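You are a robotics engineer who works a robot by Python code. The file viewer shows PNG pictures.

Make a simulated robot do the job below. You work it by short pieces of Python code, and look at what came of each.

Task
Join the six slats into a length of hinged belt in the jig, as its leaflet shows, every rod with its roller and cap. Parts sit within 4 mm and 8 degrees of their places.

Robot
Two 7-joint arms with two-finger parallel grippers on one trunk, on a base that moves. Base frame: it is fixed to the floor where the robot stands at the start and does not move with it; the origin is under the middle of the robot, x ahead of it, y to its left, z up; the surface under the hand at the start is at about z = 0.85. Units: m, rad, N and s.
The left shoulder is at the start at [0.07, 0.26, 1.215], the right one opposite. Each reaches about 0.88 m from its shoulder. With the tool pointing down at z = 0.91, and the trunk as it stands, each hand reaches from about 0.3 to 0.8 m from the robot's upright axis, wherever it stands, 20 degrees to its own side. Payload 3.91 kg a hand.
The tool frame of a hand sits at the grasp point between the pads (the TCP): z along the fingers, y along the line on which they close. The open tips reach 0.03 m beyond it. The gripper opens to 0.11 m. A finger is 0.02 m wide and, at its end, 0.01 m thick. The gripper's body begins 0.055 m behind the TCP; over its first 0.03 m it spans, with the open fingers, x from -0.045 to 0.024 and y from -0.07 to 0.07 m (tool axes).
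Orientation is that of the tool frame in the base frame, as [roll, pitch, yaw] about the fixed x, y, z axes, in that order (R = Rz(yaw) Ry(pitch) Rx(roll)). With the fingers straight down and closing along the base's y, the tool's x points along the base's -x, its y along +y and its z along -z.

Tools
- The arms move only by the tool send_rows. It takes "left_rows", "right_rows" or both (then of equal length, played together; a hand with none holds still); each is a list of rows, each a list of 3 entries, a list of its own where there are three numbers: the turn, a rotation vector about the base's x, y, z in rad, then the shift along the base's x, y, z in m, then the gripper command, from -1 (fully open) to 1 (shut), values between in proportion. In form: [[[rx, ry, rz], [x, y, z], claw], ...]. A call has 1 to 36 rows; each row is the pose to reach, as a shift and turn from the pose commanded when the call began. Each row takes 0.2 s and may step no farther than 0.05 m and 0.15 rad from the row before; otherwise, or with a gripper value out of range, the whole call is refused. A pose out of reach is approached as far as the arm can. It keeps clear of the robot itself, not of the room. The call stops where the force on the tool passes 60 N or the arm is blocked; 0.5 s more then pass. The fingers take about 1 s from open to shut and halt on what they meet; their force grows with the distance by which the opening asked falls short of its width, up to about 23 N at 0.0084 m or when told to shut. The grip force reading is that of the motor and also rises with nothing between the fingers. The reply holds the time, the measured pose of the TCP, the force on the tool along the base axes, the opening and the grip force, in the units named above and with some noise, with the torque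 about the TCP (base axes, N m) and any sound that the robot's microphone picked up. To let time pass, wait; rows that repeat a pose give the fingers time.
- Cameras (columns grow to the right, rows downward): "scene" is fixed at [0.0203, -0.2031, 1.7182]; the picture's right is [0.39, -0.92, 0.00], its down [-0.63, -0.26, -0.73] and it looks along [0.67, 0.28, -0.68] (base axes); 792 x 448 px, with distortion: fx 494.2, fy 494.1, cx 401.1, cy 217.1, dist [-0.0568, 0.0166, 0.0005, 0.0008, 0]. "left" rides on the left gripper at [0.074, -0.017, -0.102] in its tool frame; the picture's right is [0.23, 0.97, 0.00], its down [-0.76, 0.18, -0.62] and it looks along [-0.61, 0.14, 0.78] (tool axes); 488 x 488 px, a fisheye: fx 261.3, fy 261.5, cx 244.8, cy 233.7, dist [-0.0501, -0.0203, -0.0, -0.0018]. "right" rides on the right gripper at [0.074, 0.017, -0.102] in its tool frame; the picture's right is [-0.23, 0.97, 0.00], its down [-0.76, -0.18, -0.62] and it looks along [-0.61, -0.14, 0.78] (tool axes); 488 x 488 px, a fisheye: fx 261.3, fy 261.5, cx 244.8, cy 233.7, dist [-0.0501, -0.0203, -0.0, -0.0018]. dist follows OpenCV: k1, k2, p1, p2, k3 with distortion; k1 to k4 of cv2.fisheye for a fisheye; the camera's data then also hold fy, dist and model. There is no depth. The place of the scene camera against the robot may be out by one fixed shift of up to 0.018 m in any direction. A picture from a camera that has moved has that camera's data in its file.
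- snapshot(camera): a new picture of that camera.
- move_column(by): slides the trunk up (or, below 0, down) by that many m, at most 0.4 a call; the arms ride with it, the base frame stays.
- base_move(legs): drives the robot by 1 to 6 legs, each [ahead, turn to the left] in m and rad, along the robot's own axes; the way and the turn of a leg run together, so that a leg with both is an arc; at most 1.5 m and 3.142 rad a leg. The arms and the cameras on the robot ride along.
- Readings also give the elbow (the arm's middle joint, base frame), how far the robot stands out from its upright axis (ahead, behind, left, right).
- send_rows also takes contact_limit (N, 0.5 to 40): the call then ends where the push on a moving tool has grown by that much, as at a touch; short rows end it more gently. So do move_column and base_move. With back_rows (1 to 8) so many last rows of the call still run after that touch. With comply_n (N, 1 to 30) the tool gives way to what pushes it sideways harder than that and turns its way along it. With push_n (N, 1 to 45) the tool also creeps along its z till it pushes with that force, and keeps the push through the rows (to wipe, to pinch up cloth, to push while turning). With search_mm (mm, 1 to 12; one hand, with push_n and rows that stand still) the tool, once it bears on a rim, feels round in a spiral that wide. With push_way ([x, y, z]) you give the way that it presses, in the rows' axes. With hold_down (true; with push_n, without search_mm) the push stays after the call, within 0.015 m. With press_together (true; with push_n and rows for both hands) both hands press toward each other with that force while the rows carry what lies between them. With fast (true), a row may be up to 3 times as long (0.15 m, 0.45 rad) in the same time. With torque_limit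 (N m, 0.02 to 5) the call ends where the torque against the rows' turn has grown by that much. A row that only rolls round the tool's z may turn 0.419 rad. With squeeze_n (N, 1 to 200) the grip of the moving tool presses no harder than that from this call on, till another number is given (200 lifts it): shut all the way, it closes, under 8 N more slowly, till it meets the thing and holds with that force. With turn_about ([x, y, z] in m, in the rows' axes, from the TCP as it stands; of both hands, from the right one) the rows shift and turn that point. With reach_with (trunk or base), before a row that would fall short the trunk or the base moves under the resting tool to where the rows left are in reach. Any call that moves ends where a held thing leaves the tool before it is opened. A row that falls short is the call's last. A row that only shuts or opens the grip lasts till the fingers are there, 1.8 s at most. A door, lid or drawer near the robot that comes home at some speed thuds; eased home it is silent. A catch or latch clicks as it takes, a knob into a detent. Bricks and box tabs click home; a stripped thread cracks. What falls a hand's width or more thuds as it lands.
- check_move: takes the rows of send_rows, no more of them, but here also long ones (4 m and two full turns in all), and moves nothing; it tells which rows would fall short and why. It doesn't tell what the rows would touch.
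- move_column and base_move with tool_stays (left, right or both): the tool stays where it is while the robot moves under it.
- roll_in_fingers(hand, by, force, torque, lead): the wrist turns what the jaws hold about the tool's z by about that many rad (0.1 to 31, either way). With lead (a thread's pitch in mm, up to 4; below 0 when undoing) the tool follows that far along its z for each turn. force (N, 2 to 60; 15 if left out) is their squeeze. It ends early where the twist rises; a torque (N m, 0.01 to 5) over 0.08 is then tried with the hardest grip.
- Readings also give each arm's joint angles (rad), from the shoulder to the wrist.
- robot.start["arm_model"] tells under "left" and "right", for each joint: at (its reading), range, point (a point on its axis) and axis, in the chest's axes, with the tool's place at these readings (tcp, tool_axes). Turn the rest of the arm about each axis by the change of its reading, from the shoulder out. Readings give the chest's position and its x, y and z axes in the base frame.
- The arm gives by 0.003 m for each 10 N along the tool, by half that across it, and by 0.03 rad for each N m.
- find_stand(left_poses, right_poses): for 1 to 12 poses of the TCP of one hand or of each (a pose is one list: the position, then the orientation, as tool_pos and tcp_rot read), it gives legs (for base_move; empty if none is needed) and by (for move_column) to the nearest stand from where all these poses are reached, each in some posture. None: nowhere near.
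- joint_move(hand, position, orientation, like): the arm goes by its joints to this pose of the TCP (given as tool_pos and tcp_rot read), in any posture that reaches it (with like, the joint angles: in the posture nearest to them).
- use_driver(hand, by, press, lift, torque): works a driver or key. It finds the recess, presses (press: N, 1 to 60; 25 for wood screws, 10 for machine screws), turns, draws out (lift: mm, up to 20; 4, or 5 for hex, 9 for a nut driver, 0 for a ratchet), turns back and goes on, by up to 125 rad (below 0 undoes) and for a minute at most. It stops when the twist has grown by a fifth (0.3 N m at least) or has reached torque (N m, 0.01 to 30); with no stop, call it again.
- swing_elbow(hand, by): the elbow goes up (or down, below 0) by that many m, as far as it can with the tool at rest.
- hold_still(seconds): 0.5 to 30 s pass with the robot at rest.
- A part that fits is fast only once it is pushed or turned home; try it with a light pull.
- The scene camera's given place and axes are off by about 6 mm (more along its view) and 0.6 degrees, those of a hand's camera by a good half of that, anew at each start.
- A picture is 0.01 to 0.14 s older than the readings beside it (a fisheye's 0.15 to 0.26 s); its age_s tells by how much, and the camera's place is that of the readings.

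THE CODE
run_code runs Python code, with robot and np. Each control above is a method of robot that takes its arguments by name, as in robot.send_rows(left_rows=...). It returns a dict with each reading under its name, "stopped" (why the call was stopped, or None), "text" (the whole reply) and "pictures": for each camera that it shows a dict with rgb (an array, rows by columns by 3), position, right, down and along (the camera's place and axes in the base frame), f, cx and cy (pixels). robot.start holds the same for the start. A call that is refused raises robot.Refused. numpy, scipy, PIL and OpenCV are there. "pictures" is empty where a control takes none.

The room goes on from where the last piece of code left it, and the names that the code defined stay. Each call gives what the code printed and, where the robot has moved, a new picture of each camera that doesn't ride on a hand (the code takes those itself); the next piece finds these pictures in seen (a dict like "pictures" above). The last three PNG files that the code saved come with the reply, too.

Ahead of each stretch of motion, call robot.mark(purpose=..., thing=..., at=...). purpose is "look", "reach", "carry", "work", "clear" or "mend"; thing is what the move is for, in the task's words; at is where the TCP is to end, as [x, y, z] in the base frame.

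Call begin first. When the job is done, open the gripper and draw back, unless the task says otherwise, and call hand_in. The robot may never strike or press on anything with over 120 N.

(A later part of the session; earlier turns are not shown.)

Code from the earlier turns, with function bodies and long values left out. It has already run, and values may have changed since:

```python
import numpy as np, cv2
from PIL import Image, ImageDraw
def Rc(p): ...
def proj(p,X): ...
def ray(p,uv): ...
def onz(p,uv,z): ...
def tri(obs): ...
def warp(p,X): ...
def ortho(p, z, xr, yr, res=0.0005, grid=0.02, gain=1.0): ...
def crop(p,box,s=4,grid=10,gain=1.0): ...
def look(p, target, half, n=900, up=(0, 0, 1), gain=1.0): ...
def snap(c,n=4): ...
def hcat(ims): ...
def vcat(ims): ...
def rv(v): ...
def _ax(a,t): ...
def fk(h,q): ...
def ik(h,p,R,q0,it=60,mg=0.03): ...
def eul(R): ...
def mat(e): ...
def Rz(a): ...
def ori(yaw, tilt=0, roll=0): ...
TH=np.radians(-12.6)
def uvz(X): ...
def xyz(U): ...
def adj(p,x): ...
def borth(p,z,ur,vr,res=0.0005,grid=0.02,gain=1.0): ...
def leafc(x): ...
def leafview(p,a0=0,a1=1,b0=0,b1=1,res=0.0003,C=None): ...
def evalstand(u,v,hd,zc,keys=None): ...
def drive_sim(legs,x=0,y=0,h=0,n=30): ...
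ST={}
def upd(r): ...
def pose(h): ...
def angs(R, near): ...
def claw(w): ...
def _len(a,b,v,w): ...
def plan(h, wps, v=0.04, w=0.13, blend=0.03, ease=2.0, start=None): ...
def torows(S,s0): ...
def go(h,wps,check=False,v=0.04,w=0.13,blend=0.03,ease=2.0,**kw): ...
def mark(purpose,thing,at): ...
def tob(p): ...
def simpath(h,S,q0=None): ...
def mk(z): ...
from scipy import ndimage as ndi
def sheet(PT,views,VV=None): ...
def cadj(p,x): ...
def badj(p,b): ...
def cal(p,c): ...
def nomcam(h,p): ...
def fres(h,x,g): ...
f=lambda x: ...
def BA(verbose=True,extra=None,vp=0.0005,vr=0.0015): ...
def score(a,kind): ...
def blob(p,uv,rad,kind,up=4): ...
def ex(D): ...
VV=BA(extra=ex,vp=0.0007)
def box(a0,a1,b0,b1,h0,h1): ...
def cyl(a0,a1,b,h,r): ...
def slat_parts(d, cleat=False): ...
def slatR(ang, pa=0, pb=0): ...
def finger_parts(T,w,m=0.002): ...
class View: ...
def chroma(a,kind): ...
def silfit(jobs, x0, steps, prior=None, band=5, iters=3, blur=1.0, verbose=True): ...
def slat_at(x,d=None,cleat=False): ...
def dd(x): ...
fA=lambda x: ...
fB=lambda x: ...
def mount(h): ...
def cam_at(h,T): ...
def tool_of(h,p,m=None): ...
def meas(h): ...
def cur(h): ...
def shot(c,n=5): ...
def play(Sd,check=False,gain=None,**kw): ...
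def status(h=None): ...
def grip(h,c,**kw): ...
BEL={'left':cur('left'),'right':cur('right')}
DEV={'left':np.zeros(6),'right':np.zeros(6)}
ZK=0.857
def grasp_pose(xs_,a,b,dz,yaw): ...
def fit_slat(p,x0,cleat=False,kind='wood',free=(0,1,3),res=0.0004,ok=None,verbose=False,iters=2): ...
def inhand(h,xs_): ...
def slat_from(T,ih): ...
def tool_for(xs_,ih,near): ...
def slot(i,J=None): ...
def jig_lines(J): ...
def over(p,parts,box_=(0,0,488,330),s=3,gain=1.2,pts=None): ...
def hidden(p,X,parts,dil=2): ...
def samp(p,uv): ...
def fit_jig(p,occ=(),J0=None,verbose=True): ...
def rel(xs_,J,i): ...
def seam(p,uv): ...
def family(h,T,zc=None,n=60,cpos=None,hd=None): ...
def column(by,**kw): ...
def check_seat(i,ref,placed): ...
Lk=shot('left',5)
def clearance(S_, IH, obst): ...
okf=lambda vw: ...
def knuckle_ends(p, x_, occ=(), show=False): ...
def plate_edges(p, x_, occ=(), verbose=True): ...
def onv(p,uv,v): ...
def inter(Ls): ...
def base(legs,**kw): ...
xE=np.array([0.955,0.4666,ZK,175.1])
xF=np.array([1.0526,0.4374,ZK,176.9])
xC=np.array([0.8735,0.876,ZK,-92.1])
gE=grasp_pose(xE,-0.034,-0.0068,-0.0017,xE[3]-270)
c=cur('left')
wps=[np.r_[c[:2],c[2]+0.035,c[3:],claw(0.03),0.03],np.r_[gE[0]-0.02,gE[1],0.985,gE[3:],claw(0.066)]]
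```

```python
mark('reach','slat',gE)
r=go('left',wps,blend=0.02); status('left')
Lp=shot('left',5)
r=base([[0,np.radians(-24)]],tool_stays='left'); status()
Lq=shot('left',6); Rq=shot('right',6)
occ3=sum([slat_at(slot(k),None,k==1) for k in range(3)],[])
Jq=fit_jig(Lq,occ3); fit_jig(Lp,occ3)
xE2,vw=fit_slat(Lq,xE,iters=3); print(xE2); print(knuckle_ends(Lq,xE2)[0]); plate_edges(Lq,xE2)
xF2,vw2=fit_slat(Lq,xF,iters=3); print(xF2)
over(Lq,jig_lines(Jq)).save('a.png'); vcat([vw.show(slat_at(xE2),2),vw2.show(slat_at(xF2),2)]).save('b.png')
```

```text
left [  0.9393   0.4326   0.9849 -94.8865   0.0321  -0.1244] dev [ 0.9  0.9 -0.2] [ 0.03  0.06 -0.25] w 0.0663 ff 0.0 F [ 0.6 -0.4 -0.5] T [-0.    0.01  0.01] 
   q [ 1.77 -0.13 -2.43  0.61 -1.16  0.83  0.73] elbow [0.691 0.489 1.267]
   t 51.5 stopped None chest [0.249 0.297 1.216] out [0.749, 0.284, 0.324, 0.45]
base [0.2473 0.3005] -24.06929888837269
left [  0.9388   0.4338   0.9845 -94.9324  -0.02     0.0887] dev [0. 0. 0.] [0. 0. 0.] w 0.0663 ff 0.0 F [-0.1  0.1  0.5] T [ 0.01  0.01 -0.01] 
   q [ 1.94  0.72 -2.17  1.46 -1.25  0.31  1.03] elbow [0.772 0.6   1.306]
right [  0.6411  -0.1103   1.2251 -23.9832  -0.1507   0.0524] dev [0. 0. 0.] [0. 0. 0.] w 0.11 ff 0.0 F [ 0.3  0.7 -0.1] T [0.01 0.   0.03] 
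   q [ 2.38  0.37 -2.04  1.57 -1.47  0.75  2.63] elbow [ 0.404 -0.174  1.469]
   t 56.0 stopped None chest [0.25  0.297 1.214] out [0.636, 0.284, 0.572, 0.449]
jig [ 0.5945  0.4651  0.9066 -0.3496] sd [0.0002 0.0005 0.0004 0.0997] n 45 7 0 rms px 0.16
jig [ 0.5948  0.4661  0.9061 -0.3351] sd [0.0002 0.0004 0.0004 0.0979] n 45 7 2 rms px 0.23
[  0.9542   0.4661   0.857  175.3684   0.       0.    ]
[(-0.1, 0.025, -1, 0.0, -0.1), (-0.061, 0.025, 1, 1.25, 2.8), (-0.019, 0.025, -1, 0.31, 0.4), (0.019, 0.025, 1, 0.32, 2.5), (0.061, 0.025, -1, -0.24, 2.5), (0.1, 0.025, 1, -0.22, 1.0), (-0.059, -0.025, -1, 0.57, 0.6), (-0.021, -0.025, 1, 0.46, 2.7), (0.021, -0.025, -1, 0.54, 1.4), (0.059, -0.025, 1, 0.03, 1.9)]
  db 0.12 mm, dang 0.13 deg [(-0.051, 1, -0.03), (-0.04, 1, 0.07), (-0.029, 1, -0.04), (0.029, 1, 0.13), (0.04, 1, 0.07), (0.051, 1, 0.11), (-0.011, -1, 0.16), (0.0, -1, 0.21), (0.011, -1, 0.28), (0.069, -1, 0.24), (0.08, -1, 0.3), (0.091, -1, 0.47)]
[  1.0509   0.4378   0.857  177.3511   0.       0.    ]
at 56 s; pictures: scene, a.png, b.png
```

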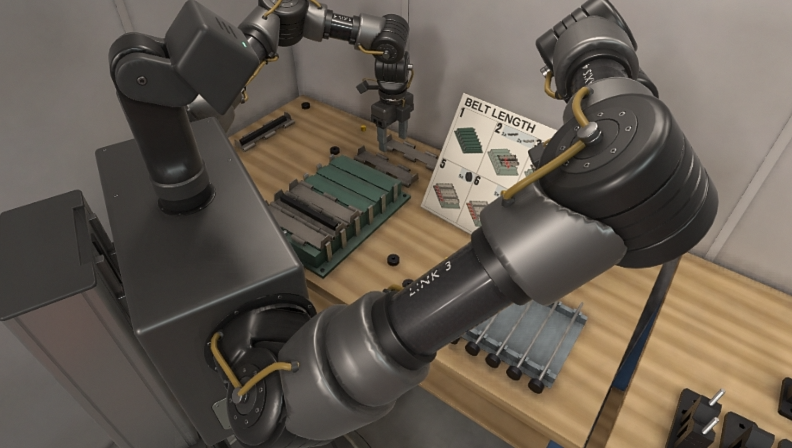

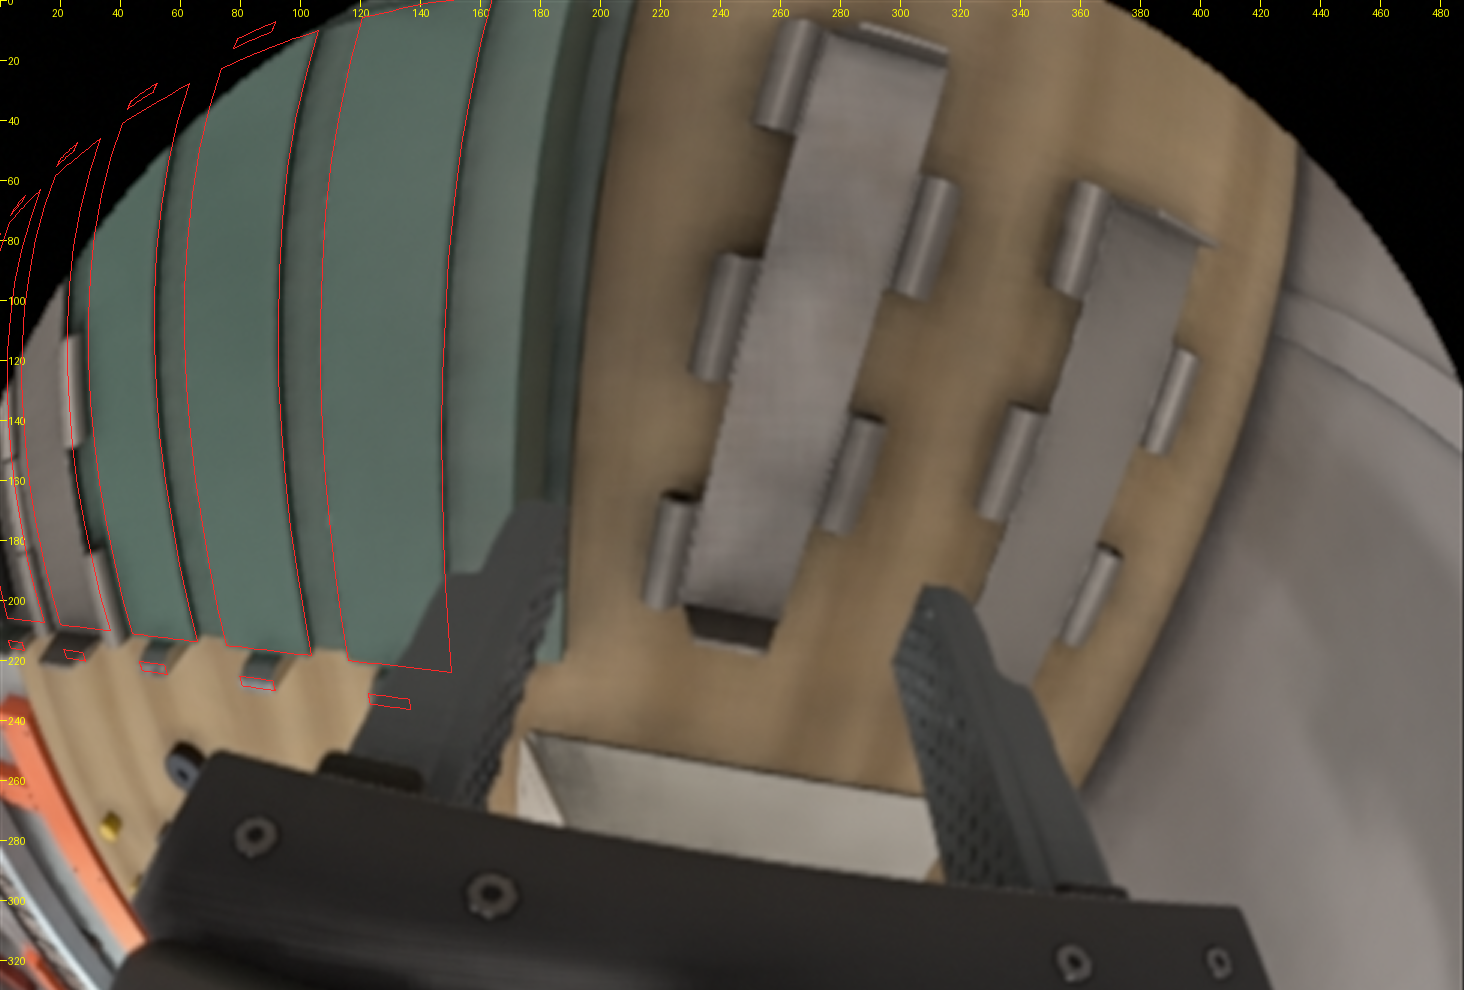

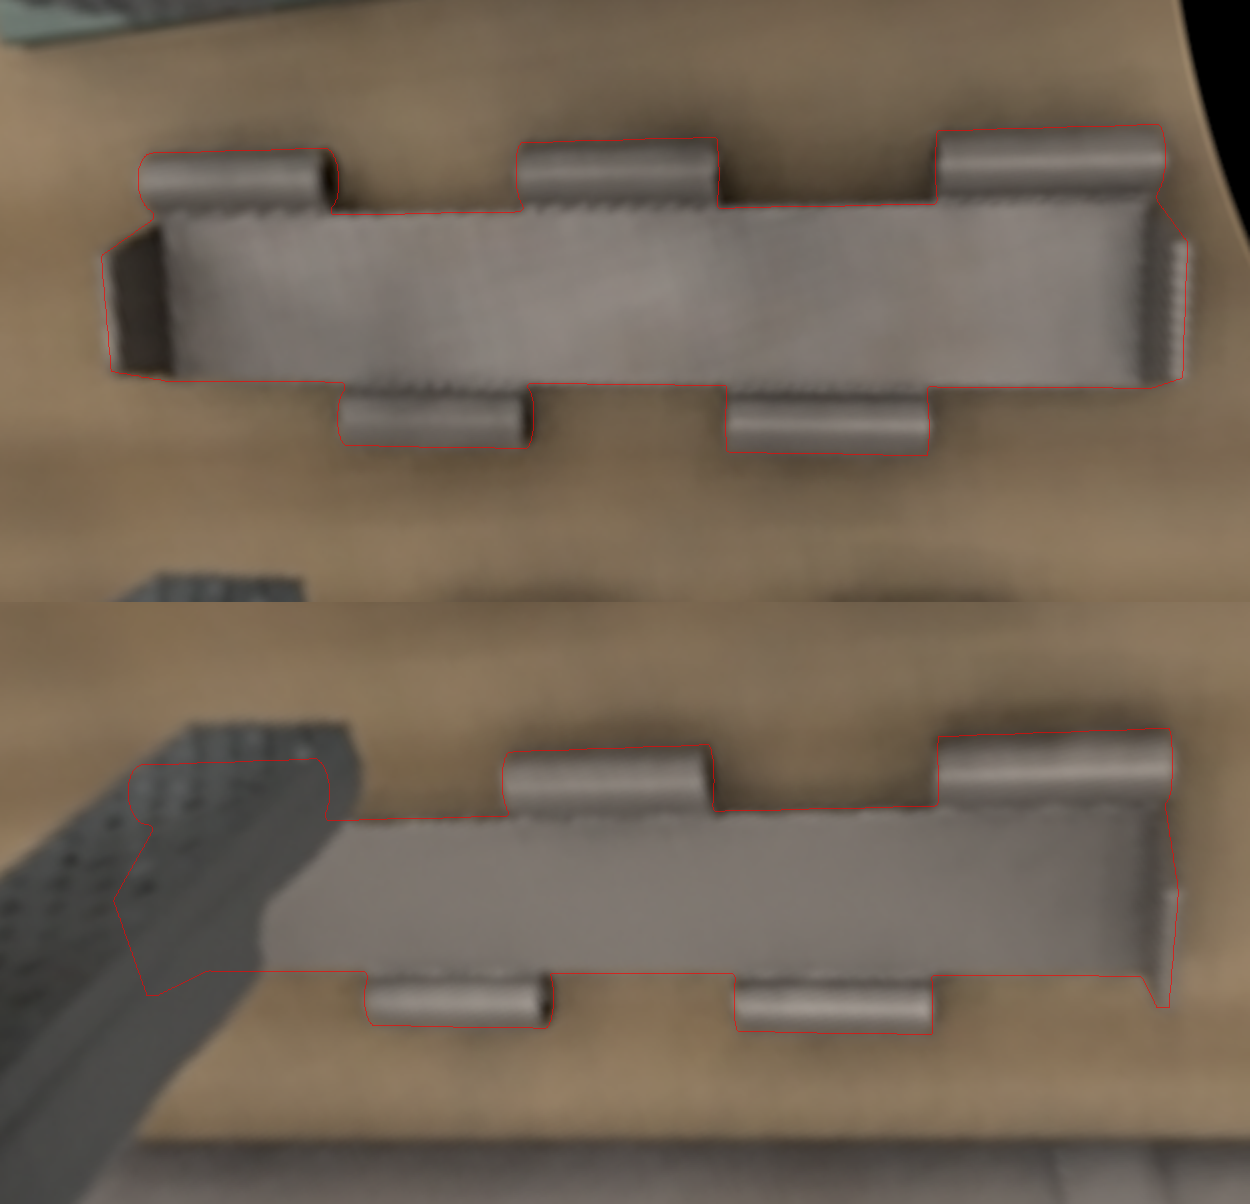

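```python
xz=fit_slat(Lq,xE2,free=(0,1,2,3))[0]; print(xz)
xE2[3]+=0.1
gE=grasp_pose(xE2,-0.035,-0.0068,-0.0017+0.5*(xz[2]-0.8578),xE2[3]-270); print(gE)
r=go('left',[np.r_[gE+[0,0,0.03,0,0,0],claw(0.064),0.03],np.r_[gE,claw(0.062),0.012]],blend=0.012,ease=1.5)
Lr=shot('left',5); xz,vw=fit_slat(Lr,xE2,free=(0,1,2,3)); print(xz); status('left')
vw.show(slat_at(xz),2).save('a.png')
```

```text
[  0.9541   0.4662   0.8585 175.3786   0.       0.    ]
[  0.9583   0.4307   0.8856 -94.5316   0.       0.    ]
[  0.9548   0.4669   0.8579 175.2971   0.       0.    ]
left [  0.958    0.4309   0.8859 -94.5331  -0.0184  -0.1136] dev [-0.6  0.3  0.5] [-0.   -0.04 -0.23] w 0.0624 ff 0.0 F [ 0.4 -0.8  0.3] T [ 0.01 -0.02 -0.01] 
   q [ 1.72  0.66 -2.17  1.28 -1.11  0.26  0.98] elbow [0.79  0.574 1.245]
   t 58.2 stopped None chest [0.25  0.297 1.214] out [0.656, 0.284, 0.554, 0.449]
at 58 s; pictures: scene, a.png
```

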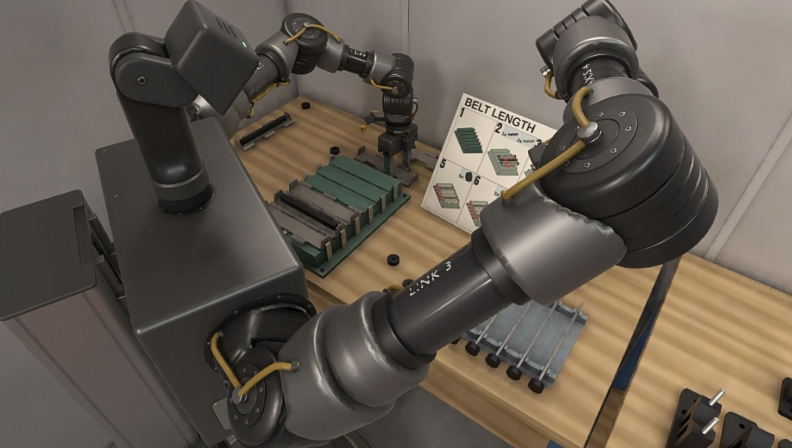

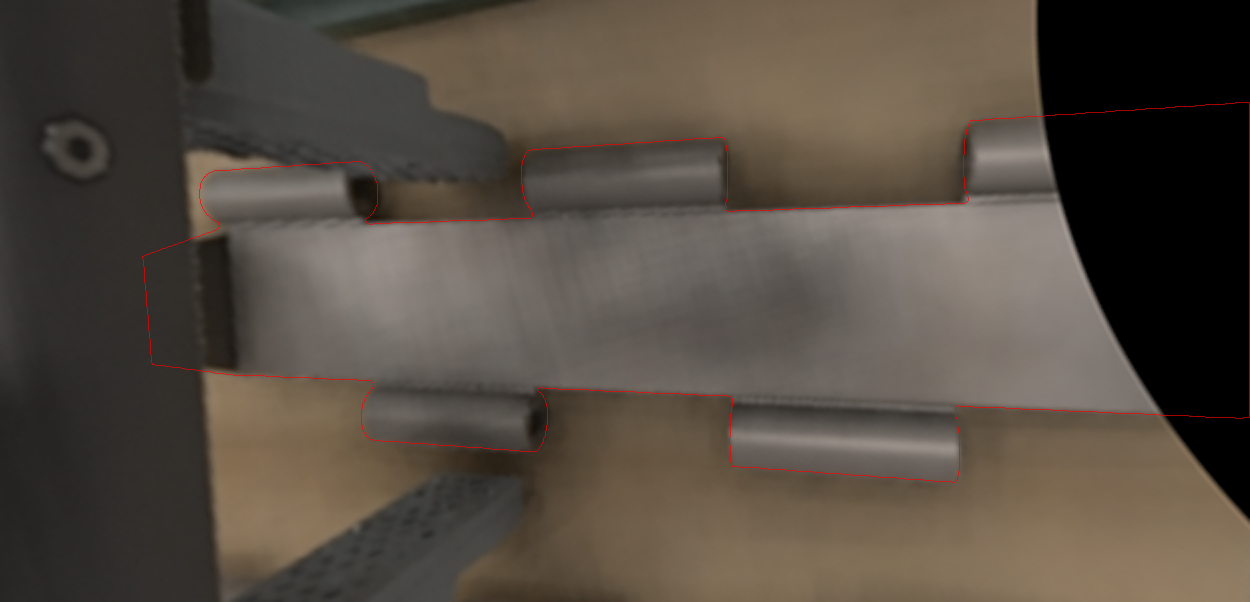

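```python
c=cur('left'); c2=c+[0.0005,0,-0.0005,0,0,0]
r=play({'left':np.array([np.r_[c2,claw(0.058)],np.r_[c2,1]])}); status('left')
Ls_=shot('left',5); xf,vw=fit_slat(Ls_,np.r_[xz[:2],ZK,xz[3]]); print(xf); print(knuckle_ends(Ls_,xf)[0]); plate_edges(Ls_,xf)
IH=inhand('left',xf); print(IH[0])
pl=tool_for(slot(3),IH,-270); c=cur('left'); print(pl)
wps=[np.r_[c[:2],0.955,c[3:],1,0.025],np.r_[0.91,0.445,0.985,c[3]-25,0,0,1],np.r_[pl[:2],0.985,pl[3:],1],np.r_[pl[:2],pl[2]+0.021,pl[3:],1,0.02]]
S_=plan('left',wps,blend=0.025,w=0.135); OB=[((0.56,0.355,0.85),(0.725,0.575,0.93)),((0.56,0.355,0.85),(0.885,0.575,0.916)),((0.87,-0.1,0.85),(1.07,0.30,1.12)),((1.125,0,0),(1.2,1,2))]
print(len(S_),[round(clearance(S_[:-3],IH,[o]),3) for o in OB], go('left',wps,check=True)['text'])
```

```text
left [  0.9585   0.4309   0.8854 -94.5331  -0.0184  -0.1136] dev [ 0.7 -0.3 -0.9] [-0.02  0.01 -0.08] w 0.0491 ff 23.1 F [-0.4  0.3  1. ] T [-0.09  0.13 -0.02] 
   q [ 1.72  0.66 -2.18  1.27 -1.11  0.26  0.97] elbow [0.792 0.575 1.244]
   t 59.5 stopped None chest [0.25  0.297 1.214] out [0.657, 0.284, 0.553, 0.449]
[  0.9544   0.4666   0.857  175.2283   0.       0.    ]
[(0.019, 0.025, 1, 0.26, 3.1), (0.061, 0.025, -1, -0.49, 4.0), (-0.059, -0.025, -1, 0.0, -0.2), (0.021, -0.025, -1, 0.15, 2.4), (0.059, -0.025, 1, -0.04, 2.6)]
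  db 0.09 mm, dang 0.03 deg [(0.029, 1, 0.03), (0.04, 1, -0.05), (0.051, 1, -0.03), (-0.011, -1, 0.02), (0.0, -1, 0.22), (0.011, -1, 0.22), (0.069, -1, 0.21), (0.08, -1, 0.22)]
[ 0.0353 -0.0068  0.0284]
[   0.7376    0.5009    0.9369 -269.9614   -0.0184   -0.1136]
28 [np.float64(0.019), np.float64(0.014), np.float64(0.064), np.float64(0.119)] every row is in reach
at 60 s; pictures: scene
```

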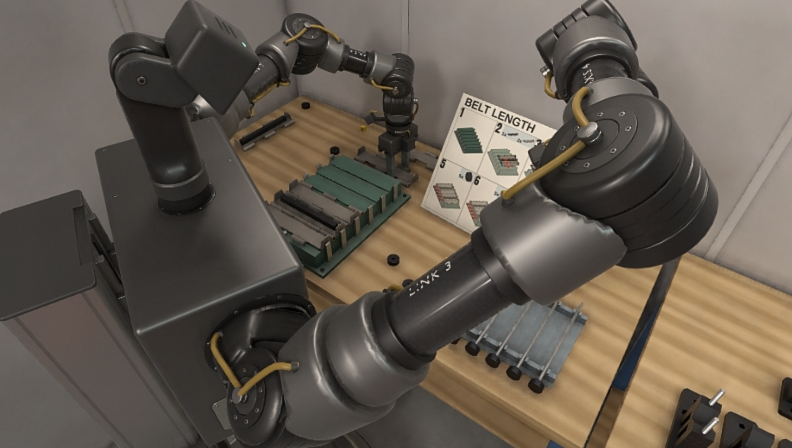

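```python
mark('carry','slat',pl)
r=go('left',[np.r_[c[:2],c[2]+0.025,c[3:],1]],v=0.02,ease=1.0); status('left')
Lt=shot('left',5); xg=slat_from(cur('left'),IH)
print(fit_slat(Ls_,xf,free=(0,1,2,3,4,5))[0]-xf, fit_slat(Lt,xg,free=(0,1,2,3,4,5))[0]-xg)
print(knuckle_ends(Lt,xg)[0]); plate_edges(Lt,xg)
View(Lt,xg[:3],0.125,0.06,0.0004,ax=slatR(xg[3])[:,0]).show(slat_at(xg),2).save('a.png')
```

```text
left [  0.9585   0.4309   0.9104 -94.5331  -0.0184  -0.1136] dev [ 0.1  0.7 -0.9] [-0.06  0.02  0.3 ] w 0.0491 ff 22.6 F [-0.8  0.7 -2.5] T [-0.12 -0.01  0.01] 
   q [ 1.79  0.67 -2.21  1.32 -1.13  0.29  1.  ] elbow [0.789 0.578 1.262]
   t 61.1 stopped None chest [0.25  0.296 1.211] out [0.656, 0.284, 0.557, 0.447]
[-0.0001 -0.      0.0003  0.1052 -1.2969 -0.6905] [-0.0002 -0.0002 -0.0024  0.3329 -2.5262  2.4609]
[(0.019, 0.025, 1, 0.63, 1.9), (0.061, 0.025, -1, -1.69, 3.0), (-0.059, -0.025, -1, 0.0, -0.2), (0.021, -0.025, -1, 0.99, 1.9), (0.059, -0.025, 1, -0.75, 1.7)]
  db 0.68 mm, dang 0.87 deg [(0.029, 1, 0.0), (0.04, 1, -0.08), (0.051, 1, -0.07), (-0.011, -1, 0.57), (0.0, -1, 0.81), (0.011, -1, 1.01), (0.069, -1, 1.96), (0.08, -1, 2.14)]
at 61 s; pictures: scene, a.png
```

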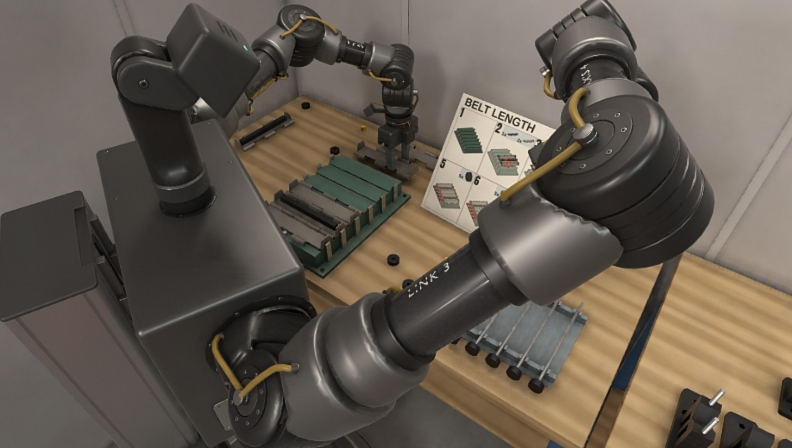

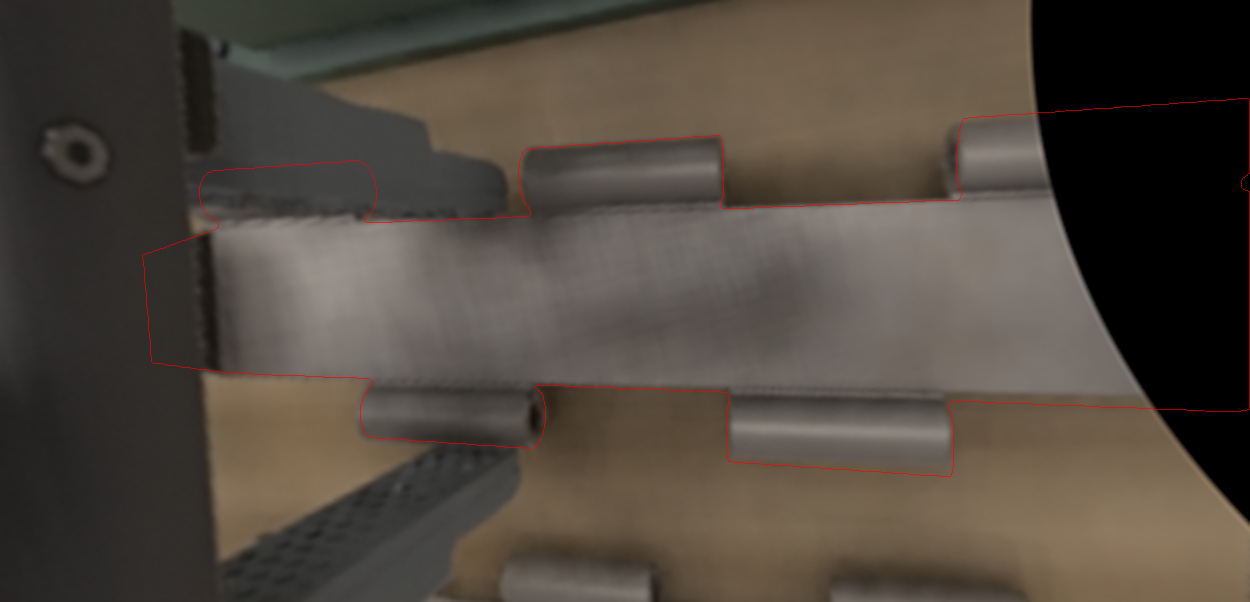

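```python
c=cur('left'); tg=c.copy(); tg[2]=0.8855
mark('mend','slat',tg)
r=go('left',[np.r_[tg,1]],v=0.01,ease=1.0); status('left')
r=grip('left',claw(0.058))
Lu=shot('left',5); xf,vw=fit_slat(Lu,np.r_[xz[:2],ZK,xz[3]]); print(xf,fit_slat(Lu,xf,free=(0,1,2,3))[0]); print(knuckle_ends(Lu,xf)[0]); plate_edges(Lu,xf)
vw.show(slat_at(xf),2).save('a.png')
```

```text
left [  0.9585   0.4309   0.8855 -94.5331  -0.0184  -0.1136] dev [-0.1  0.3  0.8] [-0.03 -0.37  0.14] w 0.0489 ff 23.0 F [ 0.4 -0.6 -1. ] T [0.15 0.01 0.03] 
   q [ 1.74  0.66 -2.2   1.29 -1.1   0.26  0.99] elbow [0.79  0.574 1.247]
   t 62.3 stopped None chest [0.25  0.296 1.211] out [0.656, 0.284, 0.553, 0.448]
[  0.9548   0.4673   0.857  175.3482   0.       0.    ] [  0.9548   0.4673   0.8567 175.348    0.       0.    ]
[(0.019, 0.025, 1, 0.22, 2.9), (0.061, 0.025, -1, -0.9, 4.0), (-0.059, -0.025, -1, 3.74, -0.0), (-0.021, -0.025, 1, 1.03, 2.3), (0.021, -0.025, -1, 0.45, 2.3), (0.059, -0.025, 1, -0.45, 2.7)]
  db -0.00 mm, dang 0.20 deg [(-0.051, 1, -0.12), (-0.04, 1, -0.24), (-0.029, 1, -0.24), (0.029, 1, -0.22), (0.04, 1, -0.29), (0.051, 1, -0.3), (-0.011, -1, 0.16), (0.0, -1, 0.27), (0.011, -1, 0.28), (0.069, -1, 0.38), (0.08, -1, 0.43)]
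at 64 s; pictures: scene, a.png
```

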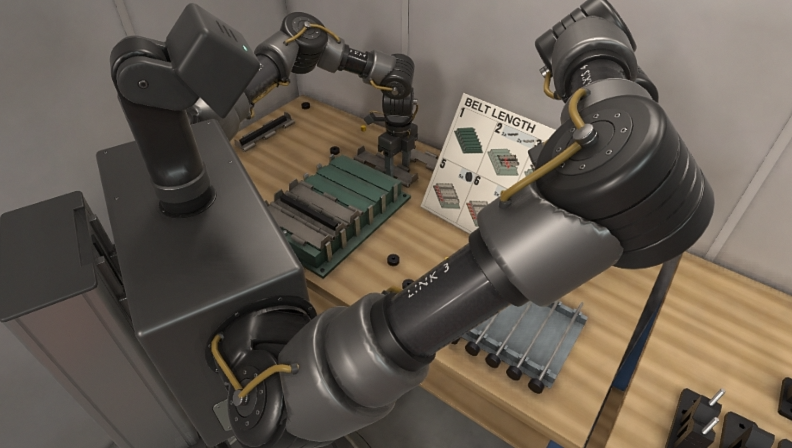

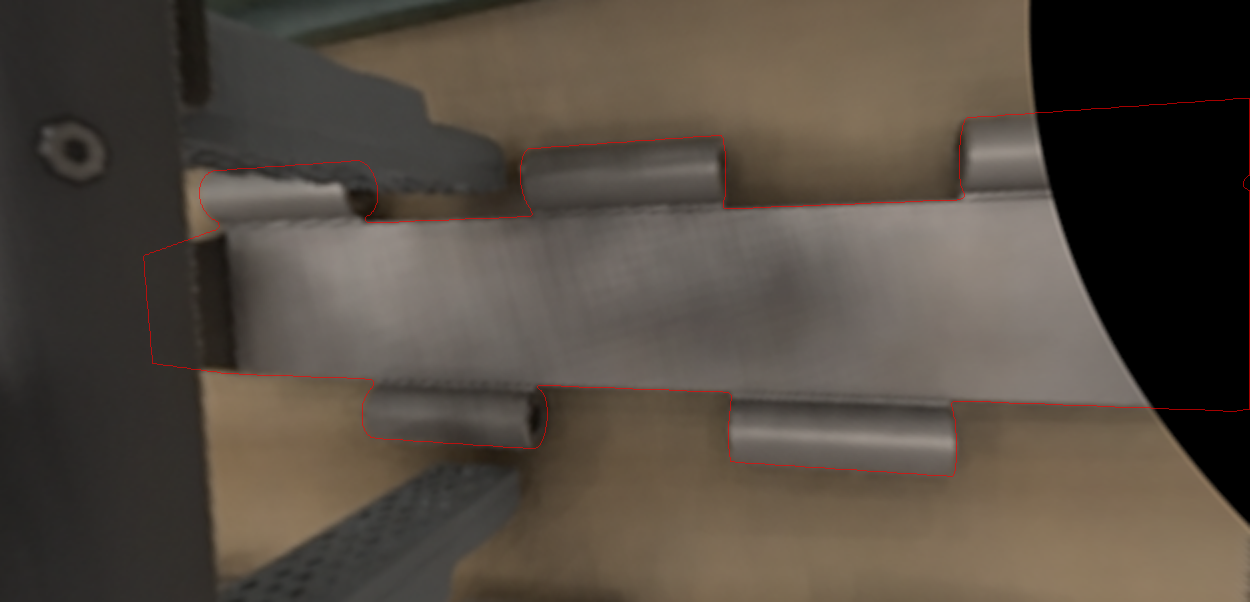

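```python
xf[2]=0.8567; g=grasp_pose(xf,-0.0325,-0.0068,0,xf[3]-270); g[2]=0.8827; print(g,cur('left'))
r=play({'left':np.array([np.r_[g,claw(0.058)],np.r_[g,claw(0.058)],np.r_[g,1]])}); status('left')
Lv=shot('left',5); xf,vw=fit_slat(Lv,xf,free=(0,1,2,3)); print(xf)
IH=inhand('left',xf); print(IH[0]); c=cur('left')
mark('carry','slat',pl)
r=go('left',[np.r_[c[:2],c[2]+0.025,c[3:],1]],v=0.02,ease=1.0); status('left')
Lt=shot('left',5); xg=slat_from(cur('left'),IH)
print(fit_slat(Lv,xf,free=(0,1,2,3,4,5))[0]-xf, fit_slat(Lt,xg,free=(0,1,2,3,4,5))[0]-xg)
print(knuckle_ends(Lt,xg)[0]); plate_edges(Lt,xg)
View(Lt,xg[:3],0.125,0.06,0.0004,ax=slatR(xg[3])[:,0]).show(slat_at(xg),2).save('a.png')
```

```text
[  0.959    0.4344   0.8827 -94.6518   0.       0.    ] [  0.9585   0.4309   0.8855 -94.5331  -0.0184  -0.1136]
left [  0.959    0.4344   0.8827 -94.6518   0.       0.    ] dev [ 0.3 -0.8 -0.1] [-0.25  0.09  0.33] w 0.0487 ff 22.7 F [-0.3  0.7 -0.1] T [-0.03 -0.02  0.03] 
   q [ 1.74  0.67 -2.2   1.3  -1.09  0.26  0.98] elbow [0.789 0.58  1.245]
   t 65.6 stopped None chest [0.249 0.296 1.212] out [0.654, 0.284, 0.557, 0.448]
[  0.9546   0.4679   0.8577 175.3661   0.       0.    ]
[ 0.0331 -0.0071  0.025 ]
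left [  0.959    0.4344   0.9077 -94.6518   0.       0.    ] dev [ 0.1 -0.9  0.9] [-0.35  0.04  0.09] w 0.0487 ff 23.2 F [ 0.8  0.1 -2.8] T [-0.1 -0.   0. ] 
   q [ 1.78  0.67 -2.19  1.31 -1.13  0.28  0.98] elbow [0.788 0.579 1.26 ]
   t 66.7 stopped None chest [0.25  0.297 1.212] out [0.655, 0.284, 0.559, 0.448]
[ 0.     -0.     -0.0001  0.1032 -0.2027 -0.64  ] [ 0.     -0.     -0.0006  0.1306 -0.9736 -0.8405]
[(0.019, 0.025, 1, 0.47, 2.3), (0.061, 0.025, -1, -0.46, 3.5), (-0.059, -0.025, -1, 3.19, -0.0), (0.021, -0.025, -1, 0.52, 1.6), (0.059, -0.025, 1, -0.3, 2.3)]
  db 0.14 mm, dang 0.02 deg [(0.029, 1, -0.11), (0.04, 1, -0.15), (0.051, 1, -0.16), (-0.011, -1, 0.17), (0.0, -1, 0.2), (0.011, -1, 0.35), (0.069, -1, 0.3), (0.08, -1, 0.35)]
at 67 s; pictures: scene, a.png
```

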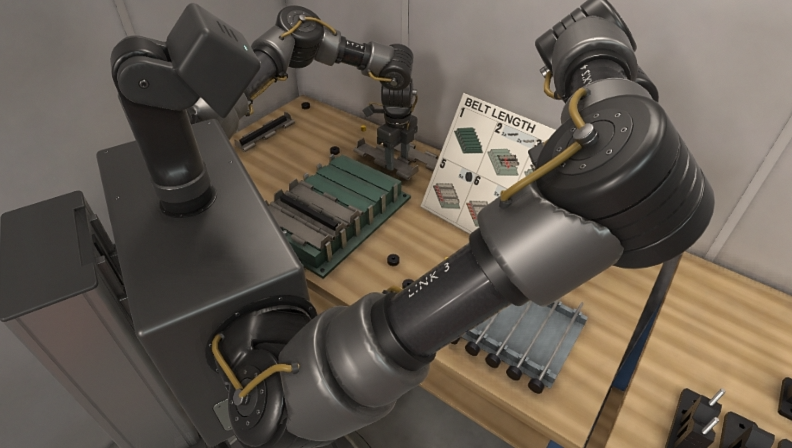

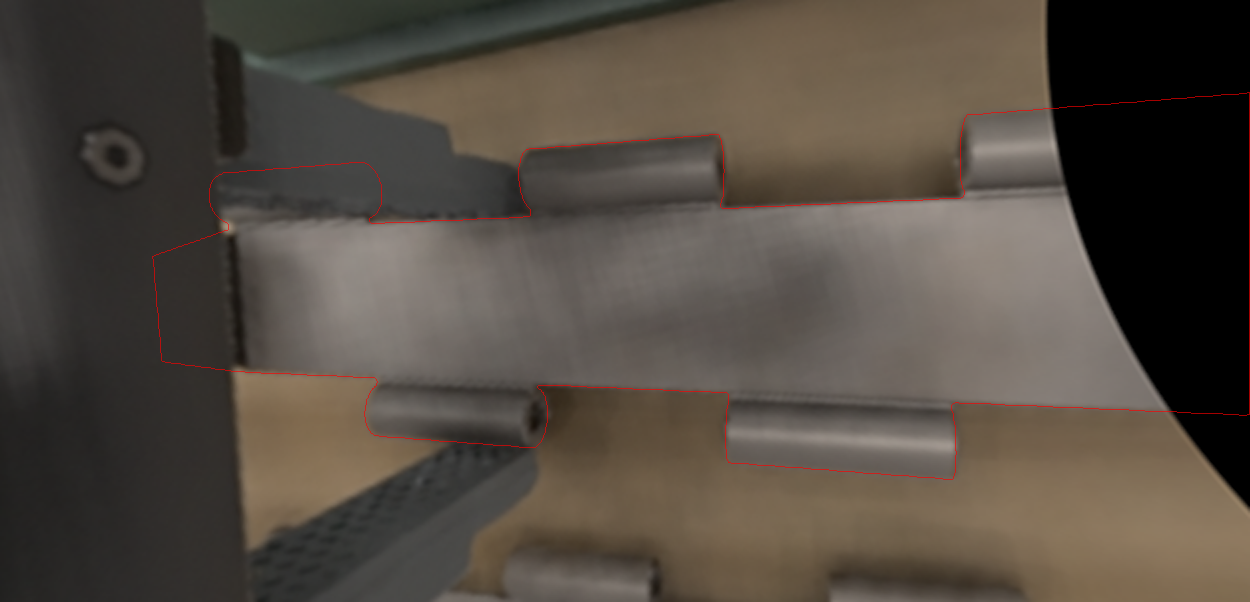

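```python
xg=slat_from(cur('left'),IH); xg[2]-=0.0005; xg[1]+=0.0001; IH=inhand('left',xg); print(IH[0])
TH4=6.6
def leaned(s0,th):
    t=np.radians(th); return np.r_[s0[0]+0.0063*t+0.025*(1-np.cos(t)),s0[1],s0[2]+0.025*np.sin(t),s0[3],-th,0]
tg=leaned(slot(3),TH4); pl=tool_for(tg,IH,-270); c=cur('left'); print(tg,pl)
wps=[np.r_[c[:2],0.955,c[3:],1,0.025],np.r_[0.91,0.445,0.985,c[3]-25,0,0,1],np.r_[pl[:2],0.99,pl[3:],1],np.r_[pl[:2],pl[2]+0.019,pl[3:],1,0.02]]
S_=plan('left',wps,blend=0.025,w=0.13)
print(len(S_),[round(clearance(S_[:-3],IH,[o]),3) for o in OB], go('left',wps,check=True)['text'])
r=play({'left':S_}); status('left')
Lw=shot('left',8); xg=slat_from(cur('left'),IH); Jw=fit_jig(Lw,slat_at(xg)+occ3); print(xg)
print('held',knuckle_ends(Lw,xg)[0]); plate_edges(Lw,xg)
x3=np.r_[slot(2,Jw)[:2],Jw['zk'],-0.2]; print('s3',x3,knuckle_ends(Lw,x3,slat_at(xg))[0]); plate_edges(Lw,x3,slat_at(xg))
def two(p,xa,xbs,cl=False):
    vw=View(p,xa[:3],0.125,0.09,0.0003,ax=[0,-1,0]); a=np.array(vw.show(slat_at(xa,None,cl),1.7))
    for x_ in xbs:
        m=cv2.resize(vw.mask(slat_at(x_)),a.shape[1::-1])>0.5; e=m^ndi.binary_erosion(m); a[e]=(0,255,255)
    return Image.fromarray(a)
two(Lw,xg,[x3]).save('a.png')
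```

```text
[ 0.0332 -0.0071  0.0255]
[ 0.7454  0.4656  0.9114 -0.2    -6.6     0.    ] [   0.7414    0.4987    0.9375 -270.218    -0.0021    6.6   ]
29 [np.float64(0.028), np.float64(0.017), np.float64(0.066), np.float64(0.12)] every row is in reach
left [   0.7414    0.4991    0.957  -270.1063   -0.02      6.6524] dev [-0.1  0.7  1. ] [ 0.22 -0.04  0.1 ] w 0.0487 ff 23.1 F [-0.7  0.  -1.8] T [0.11 0.07 0.01] 
   q [ 2.07  1.05 -2.25  2.26 -1.24  0.16 -1.59] elbow [0.724 0.718 1.298]
   t 72.9 stopped None chest [0.249 0.296 1.216] out [0.576, 0.284, 0.654, 0.449]
jig [ 0.5951  0.4654  0.9083 -0.3828] sd [0.0005 0.0012 0.0013 0.1155] n 16 4 0 rms px 0.12
[ 0.7454  0.4659  0.9309 -0.0872 -6.6524 -0.0179]
held [(0.019, 0.025, 1, 0.02, 2.6), (0.061, 0.025, -1, -0.45, 5.7), (-0.059, -0.025, -1, -2.9, 0.2), (0.021, -0.025, -1, 0.44, 2.9), (0.059, -0.025, 1, -0.39, 2.7)]
  db -0.02 mm, dang 0.01 deg [(0.029, 1, 0.01), (0.04, 1, -0.05), (0.051, 1, -0.07), (-0.011, -1, -0.14), (0.0, -1, 0.08), (0.011, -1, 0.05), (0.069, -1, 0.02), (0.08, -1, 0.0)]
s3 [ 0.6951  0.4647  0.9083 -0.2   ] [(-0.021, -0.025, 1, 0.92, 2.6), (0.021, -0.025, -1, 0.87, 5.1), (0.059, -0.025, 1, 0.39, 4.7)]
  db 2.40 mm, dang -0.03 deg [(-0.011, -1, 2.37), (0.0, -1, 2.45), (0.011, -1, 2.39), (0.069, -1, 2.36), (0.08, -1, 2.39), (0.091, -1, 2.34)]
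at 73 s; pictures: scene, a.png
```

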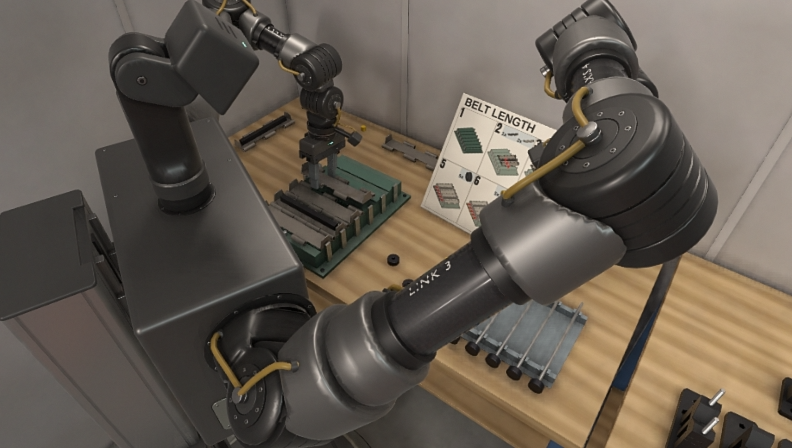

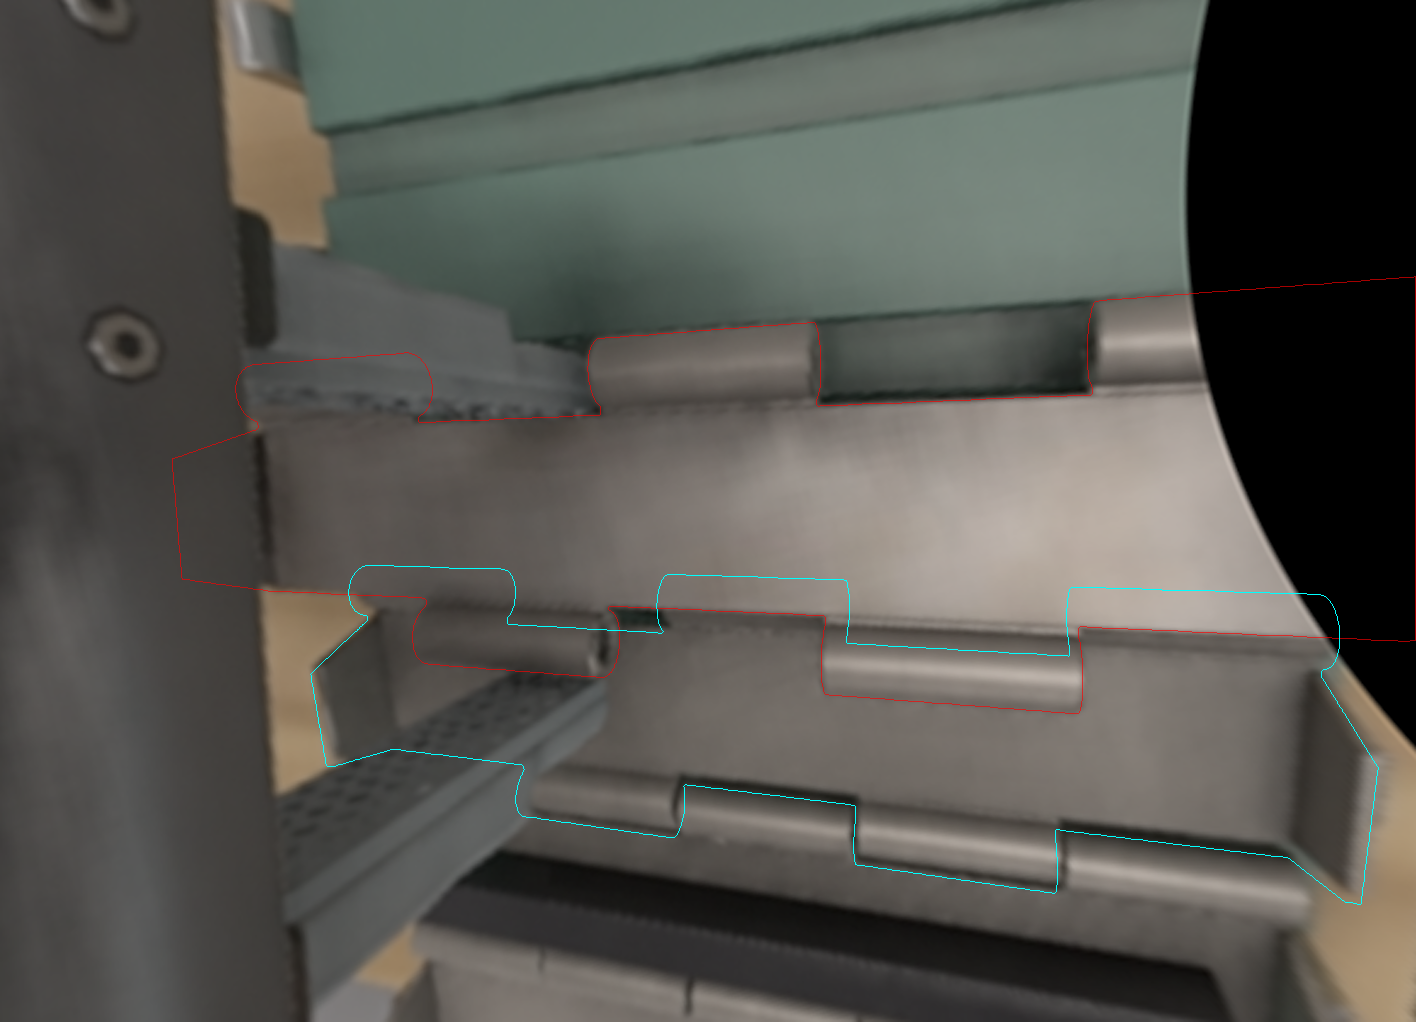

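```python
xh=xg.copy(); xh[1]=0.4660; IH=inhand('left',xh)
tg=leaned(np.array([0.7461,0.4640,0.9068,-0.25]),TH4); pl=tool_for(tg,IH,-270); print(tg,pl)
r=go('left',[np.r_[pl+[0,0,0.015,0,0,0],1,0.006],np.r_[pl+[0,0,-0.0003,0,0,0],1,0.005]],blend=0.002,ease=1.0,contact_limit=6); status('left')
Lx=shot('left',8); xg=slat_from(cur('left'),IH); print(xg); Jx=fit_jig(Lx,slat_at(xg)+occ3,dict(u0=0.5958,v0=0.4648,zk=0.9068,ang=-0.25))
print('held',knuckle_ends(Lx,xg)[0]); plate_edges(Lx,xg)
x3=np.r_[0.6962,0.4641,0.9068,-0.23]; print('s3',x3,knuckle_ends(Lx,x3,slat_at(xg))[0]); plate_edges(Lx,x3,slat_at(xg))
two(Lx,xg,[x3]).save('a.png')
```

```text
[ 0.747   0.464   0.9097 -0.25   -6.6     0.    ] [   0.743     0.4971    0.9358 -270.268    -0.002     6.6   ]
left [   0.743     0.4971    0.9355 -270.268    -0.002     6.6   ] dev [-0.7  0.3  0.8] [-0.2   0.07  0.02] w 0.0487 ff 22.3 F [-0.1  1.2 -3.1] T [ 0.12 -0.02 -0.01] 
   q [ 2.02  1.03 -2.27  2.24 -1.2   0.1  -1.61] elbow [0.727 0.708 1.289]
   t 74.5 stopped None chest [0.249 0.296 1.216] out [0.576, 0.284, 0.652, 0.449]
[ 0.747   0.464   0.9094 -0.25   -6.6     0.    ]
jig [ 0.595   0.4648  0.9066 -0.1854] sd [0.0006 0.002  0.0015 0.1192] n 15 0 0 rms px 0.13
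held [(0.019, 0.025, 1, 0.23, 3.3), (0.061, 0.025, -1, -0.36, 6.1), (-0.059, -0.025, -1, -0.02, 0.3), (0.021, -0.025, -1, 0.45, 4.0), (0.059, -0.025, 1, -0.1, 5.6)]
  db -0.11 mm, dang -0.01 deg [(0.029, 1, -0.13), (0.04, 1, -0.16), (0.051, 1, -0.19), (-0.08, -1, -0.11), (-0.069, -1, -0.08), (-0.011, -1, -0.08), (0.0, -1, -0.06), (0.011, -1, -0.07), (0.069, -1, -0.08), (0.08, -1, -0.1)]
s3 [ 0.6962  0.4641  0.9068 -0.23  ] [(-0.021, -0.025, 1, 1.39, 3.1), (0.021, -0.025, -1, 0.82, 5.6), (0.059, -0.025, 1, 0.26, 5.5)]
  db 1.77 mm, dang 0.38 deg [(-0.011, -1, 1.71), (0.0, -1, 1.76), (0.011, -1, 1.85), (0.069, -1, 2.24), (0.08, -1, 2.31)]
at 75 s; pictures: scene, a.png
```

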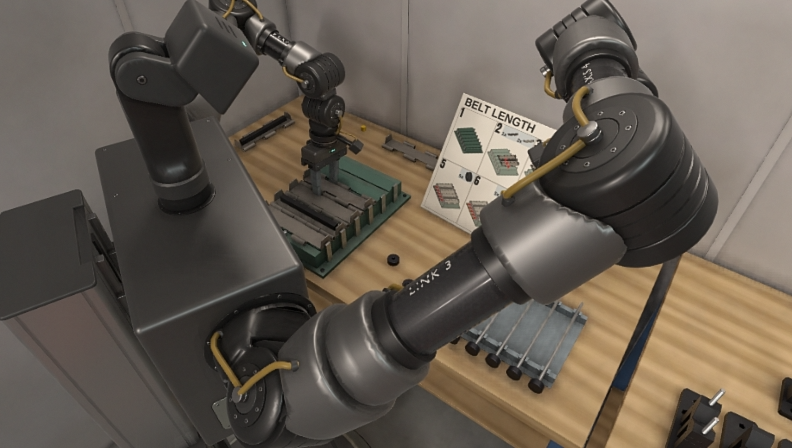

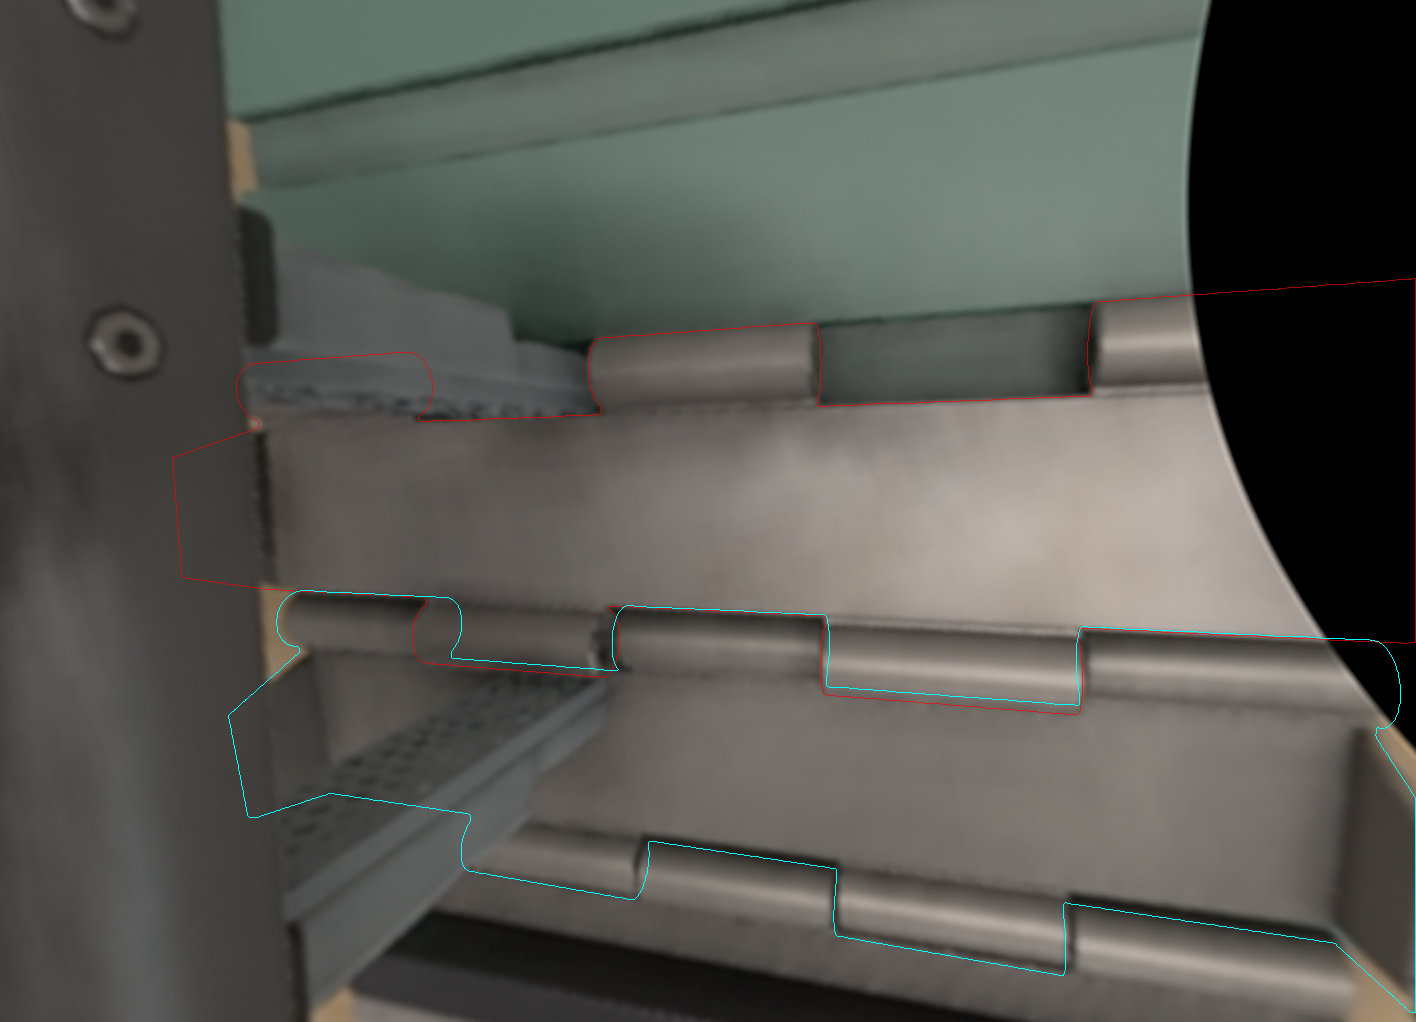

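```python
c=cur('left')
r=play({'left':np.array([np.r_[c+[0.0003,-0.0001,-0.0008,0,0,0],1],np.r_[c+[0.0003,-0.0001,-0.0016,0,0,0],1]])},contact_limit=5); status('left')
```

```text
STOPPED stopped in row 2 (left hand): the force on the tool changed by as much as was asked; the commanded pose now lies on the row's line, as far along as the tool got
stopped in row 2 (left hand): the force on the tool changed by as much as was asked; the commanded pose now lies on the row's line, as far along as the tool got
left [   0.7427    0.4974    0.936  -270.4134    0.0705    6.6764] dev [-0.7  0.4  2.1] [-0.15  0.07  0.08] w 0.0487 ff 23.4 F [-0.5  0.3 -2.8] T [0.13 0.01 0.08] 
   q [ 2.02  1.03 -2.27  2.24 -1.2   0.1  -1.61] elbow [0.731 0.712 1.289]
   t 75.8 stopped stopped in row 2 (left hand): the force on the tool changed by as much as was asked; the commanded pose now lies on the row's line, as far along as the tool got chest [0.249 0.296 1.216] out [0.576, 0.284, 0.651, 0.449]
at 76 s; pictures: scene
```

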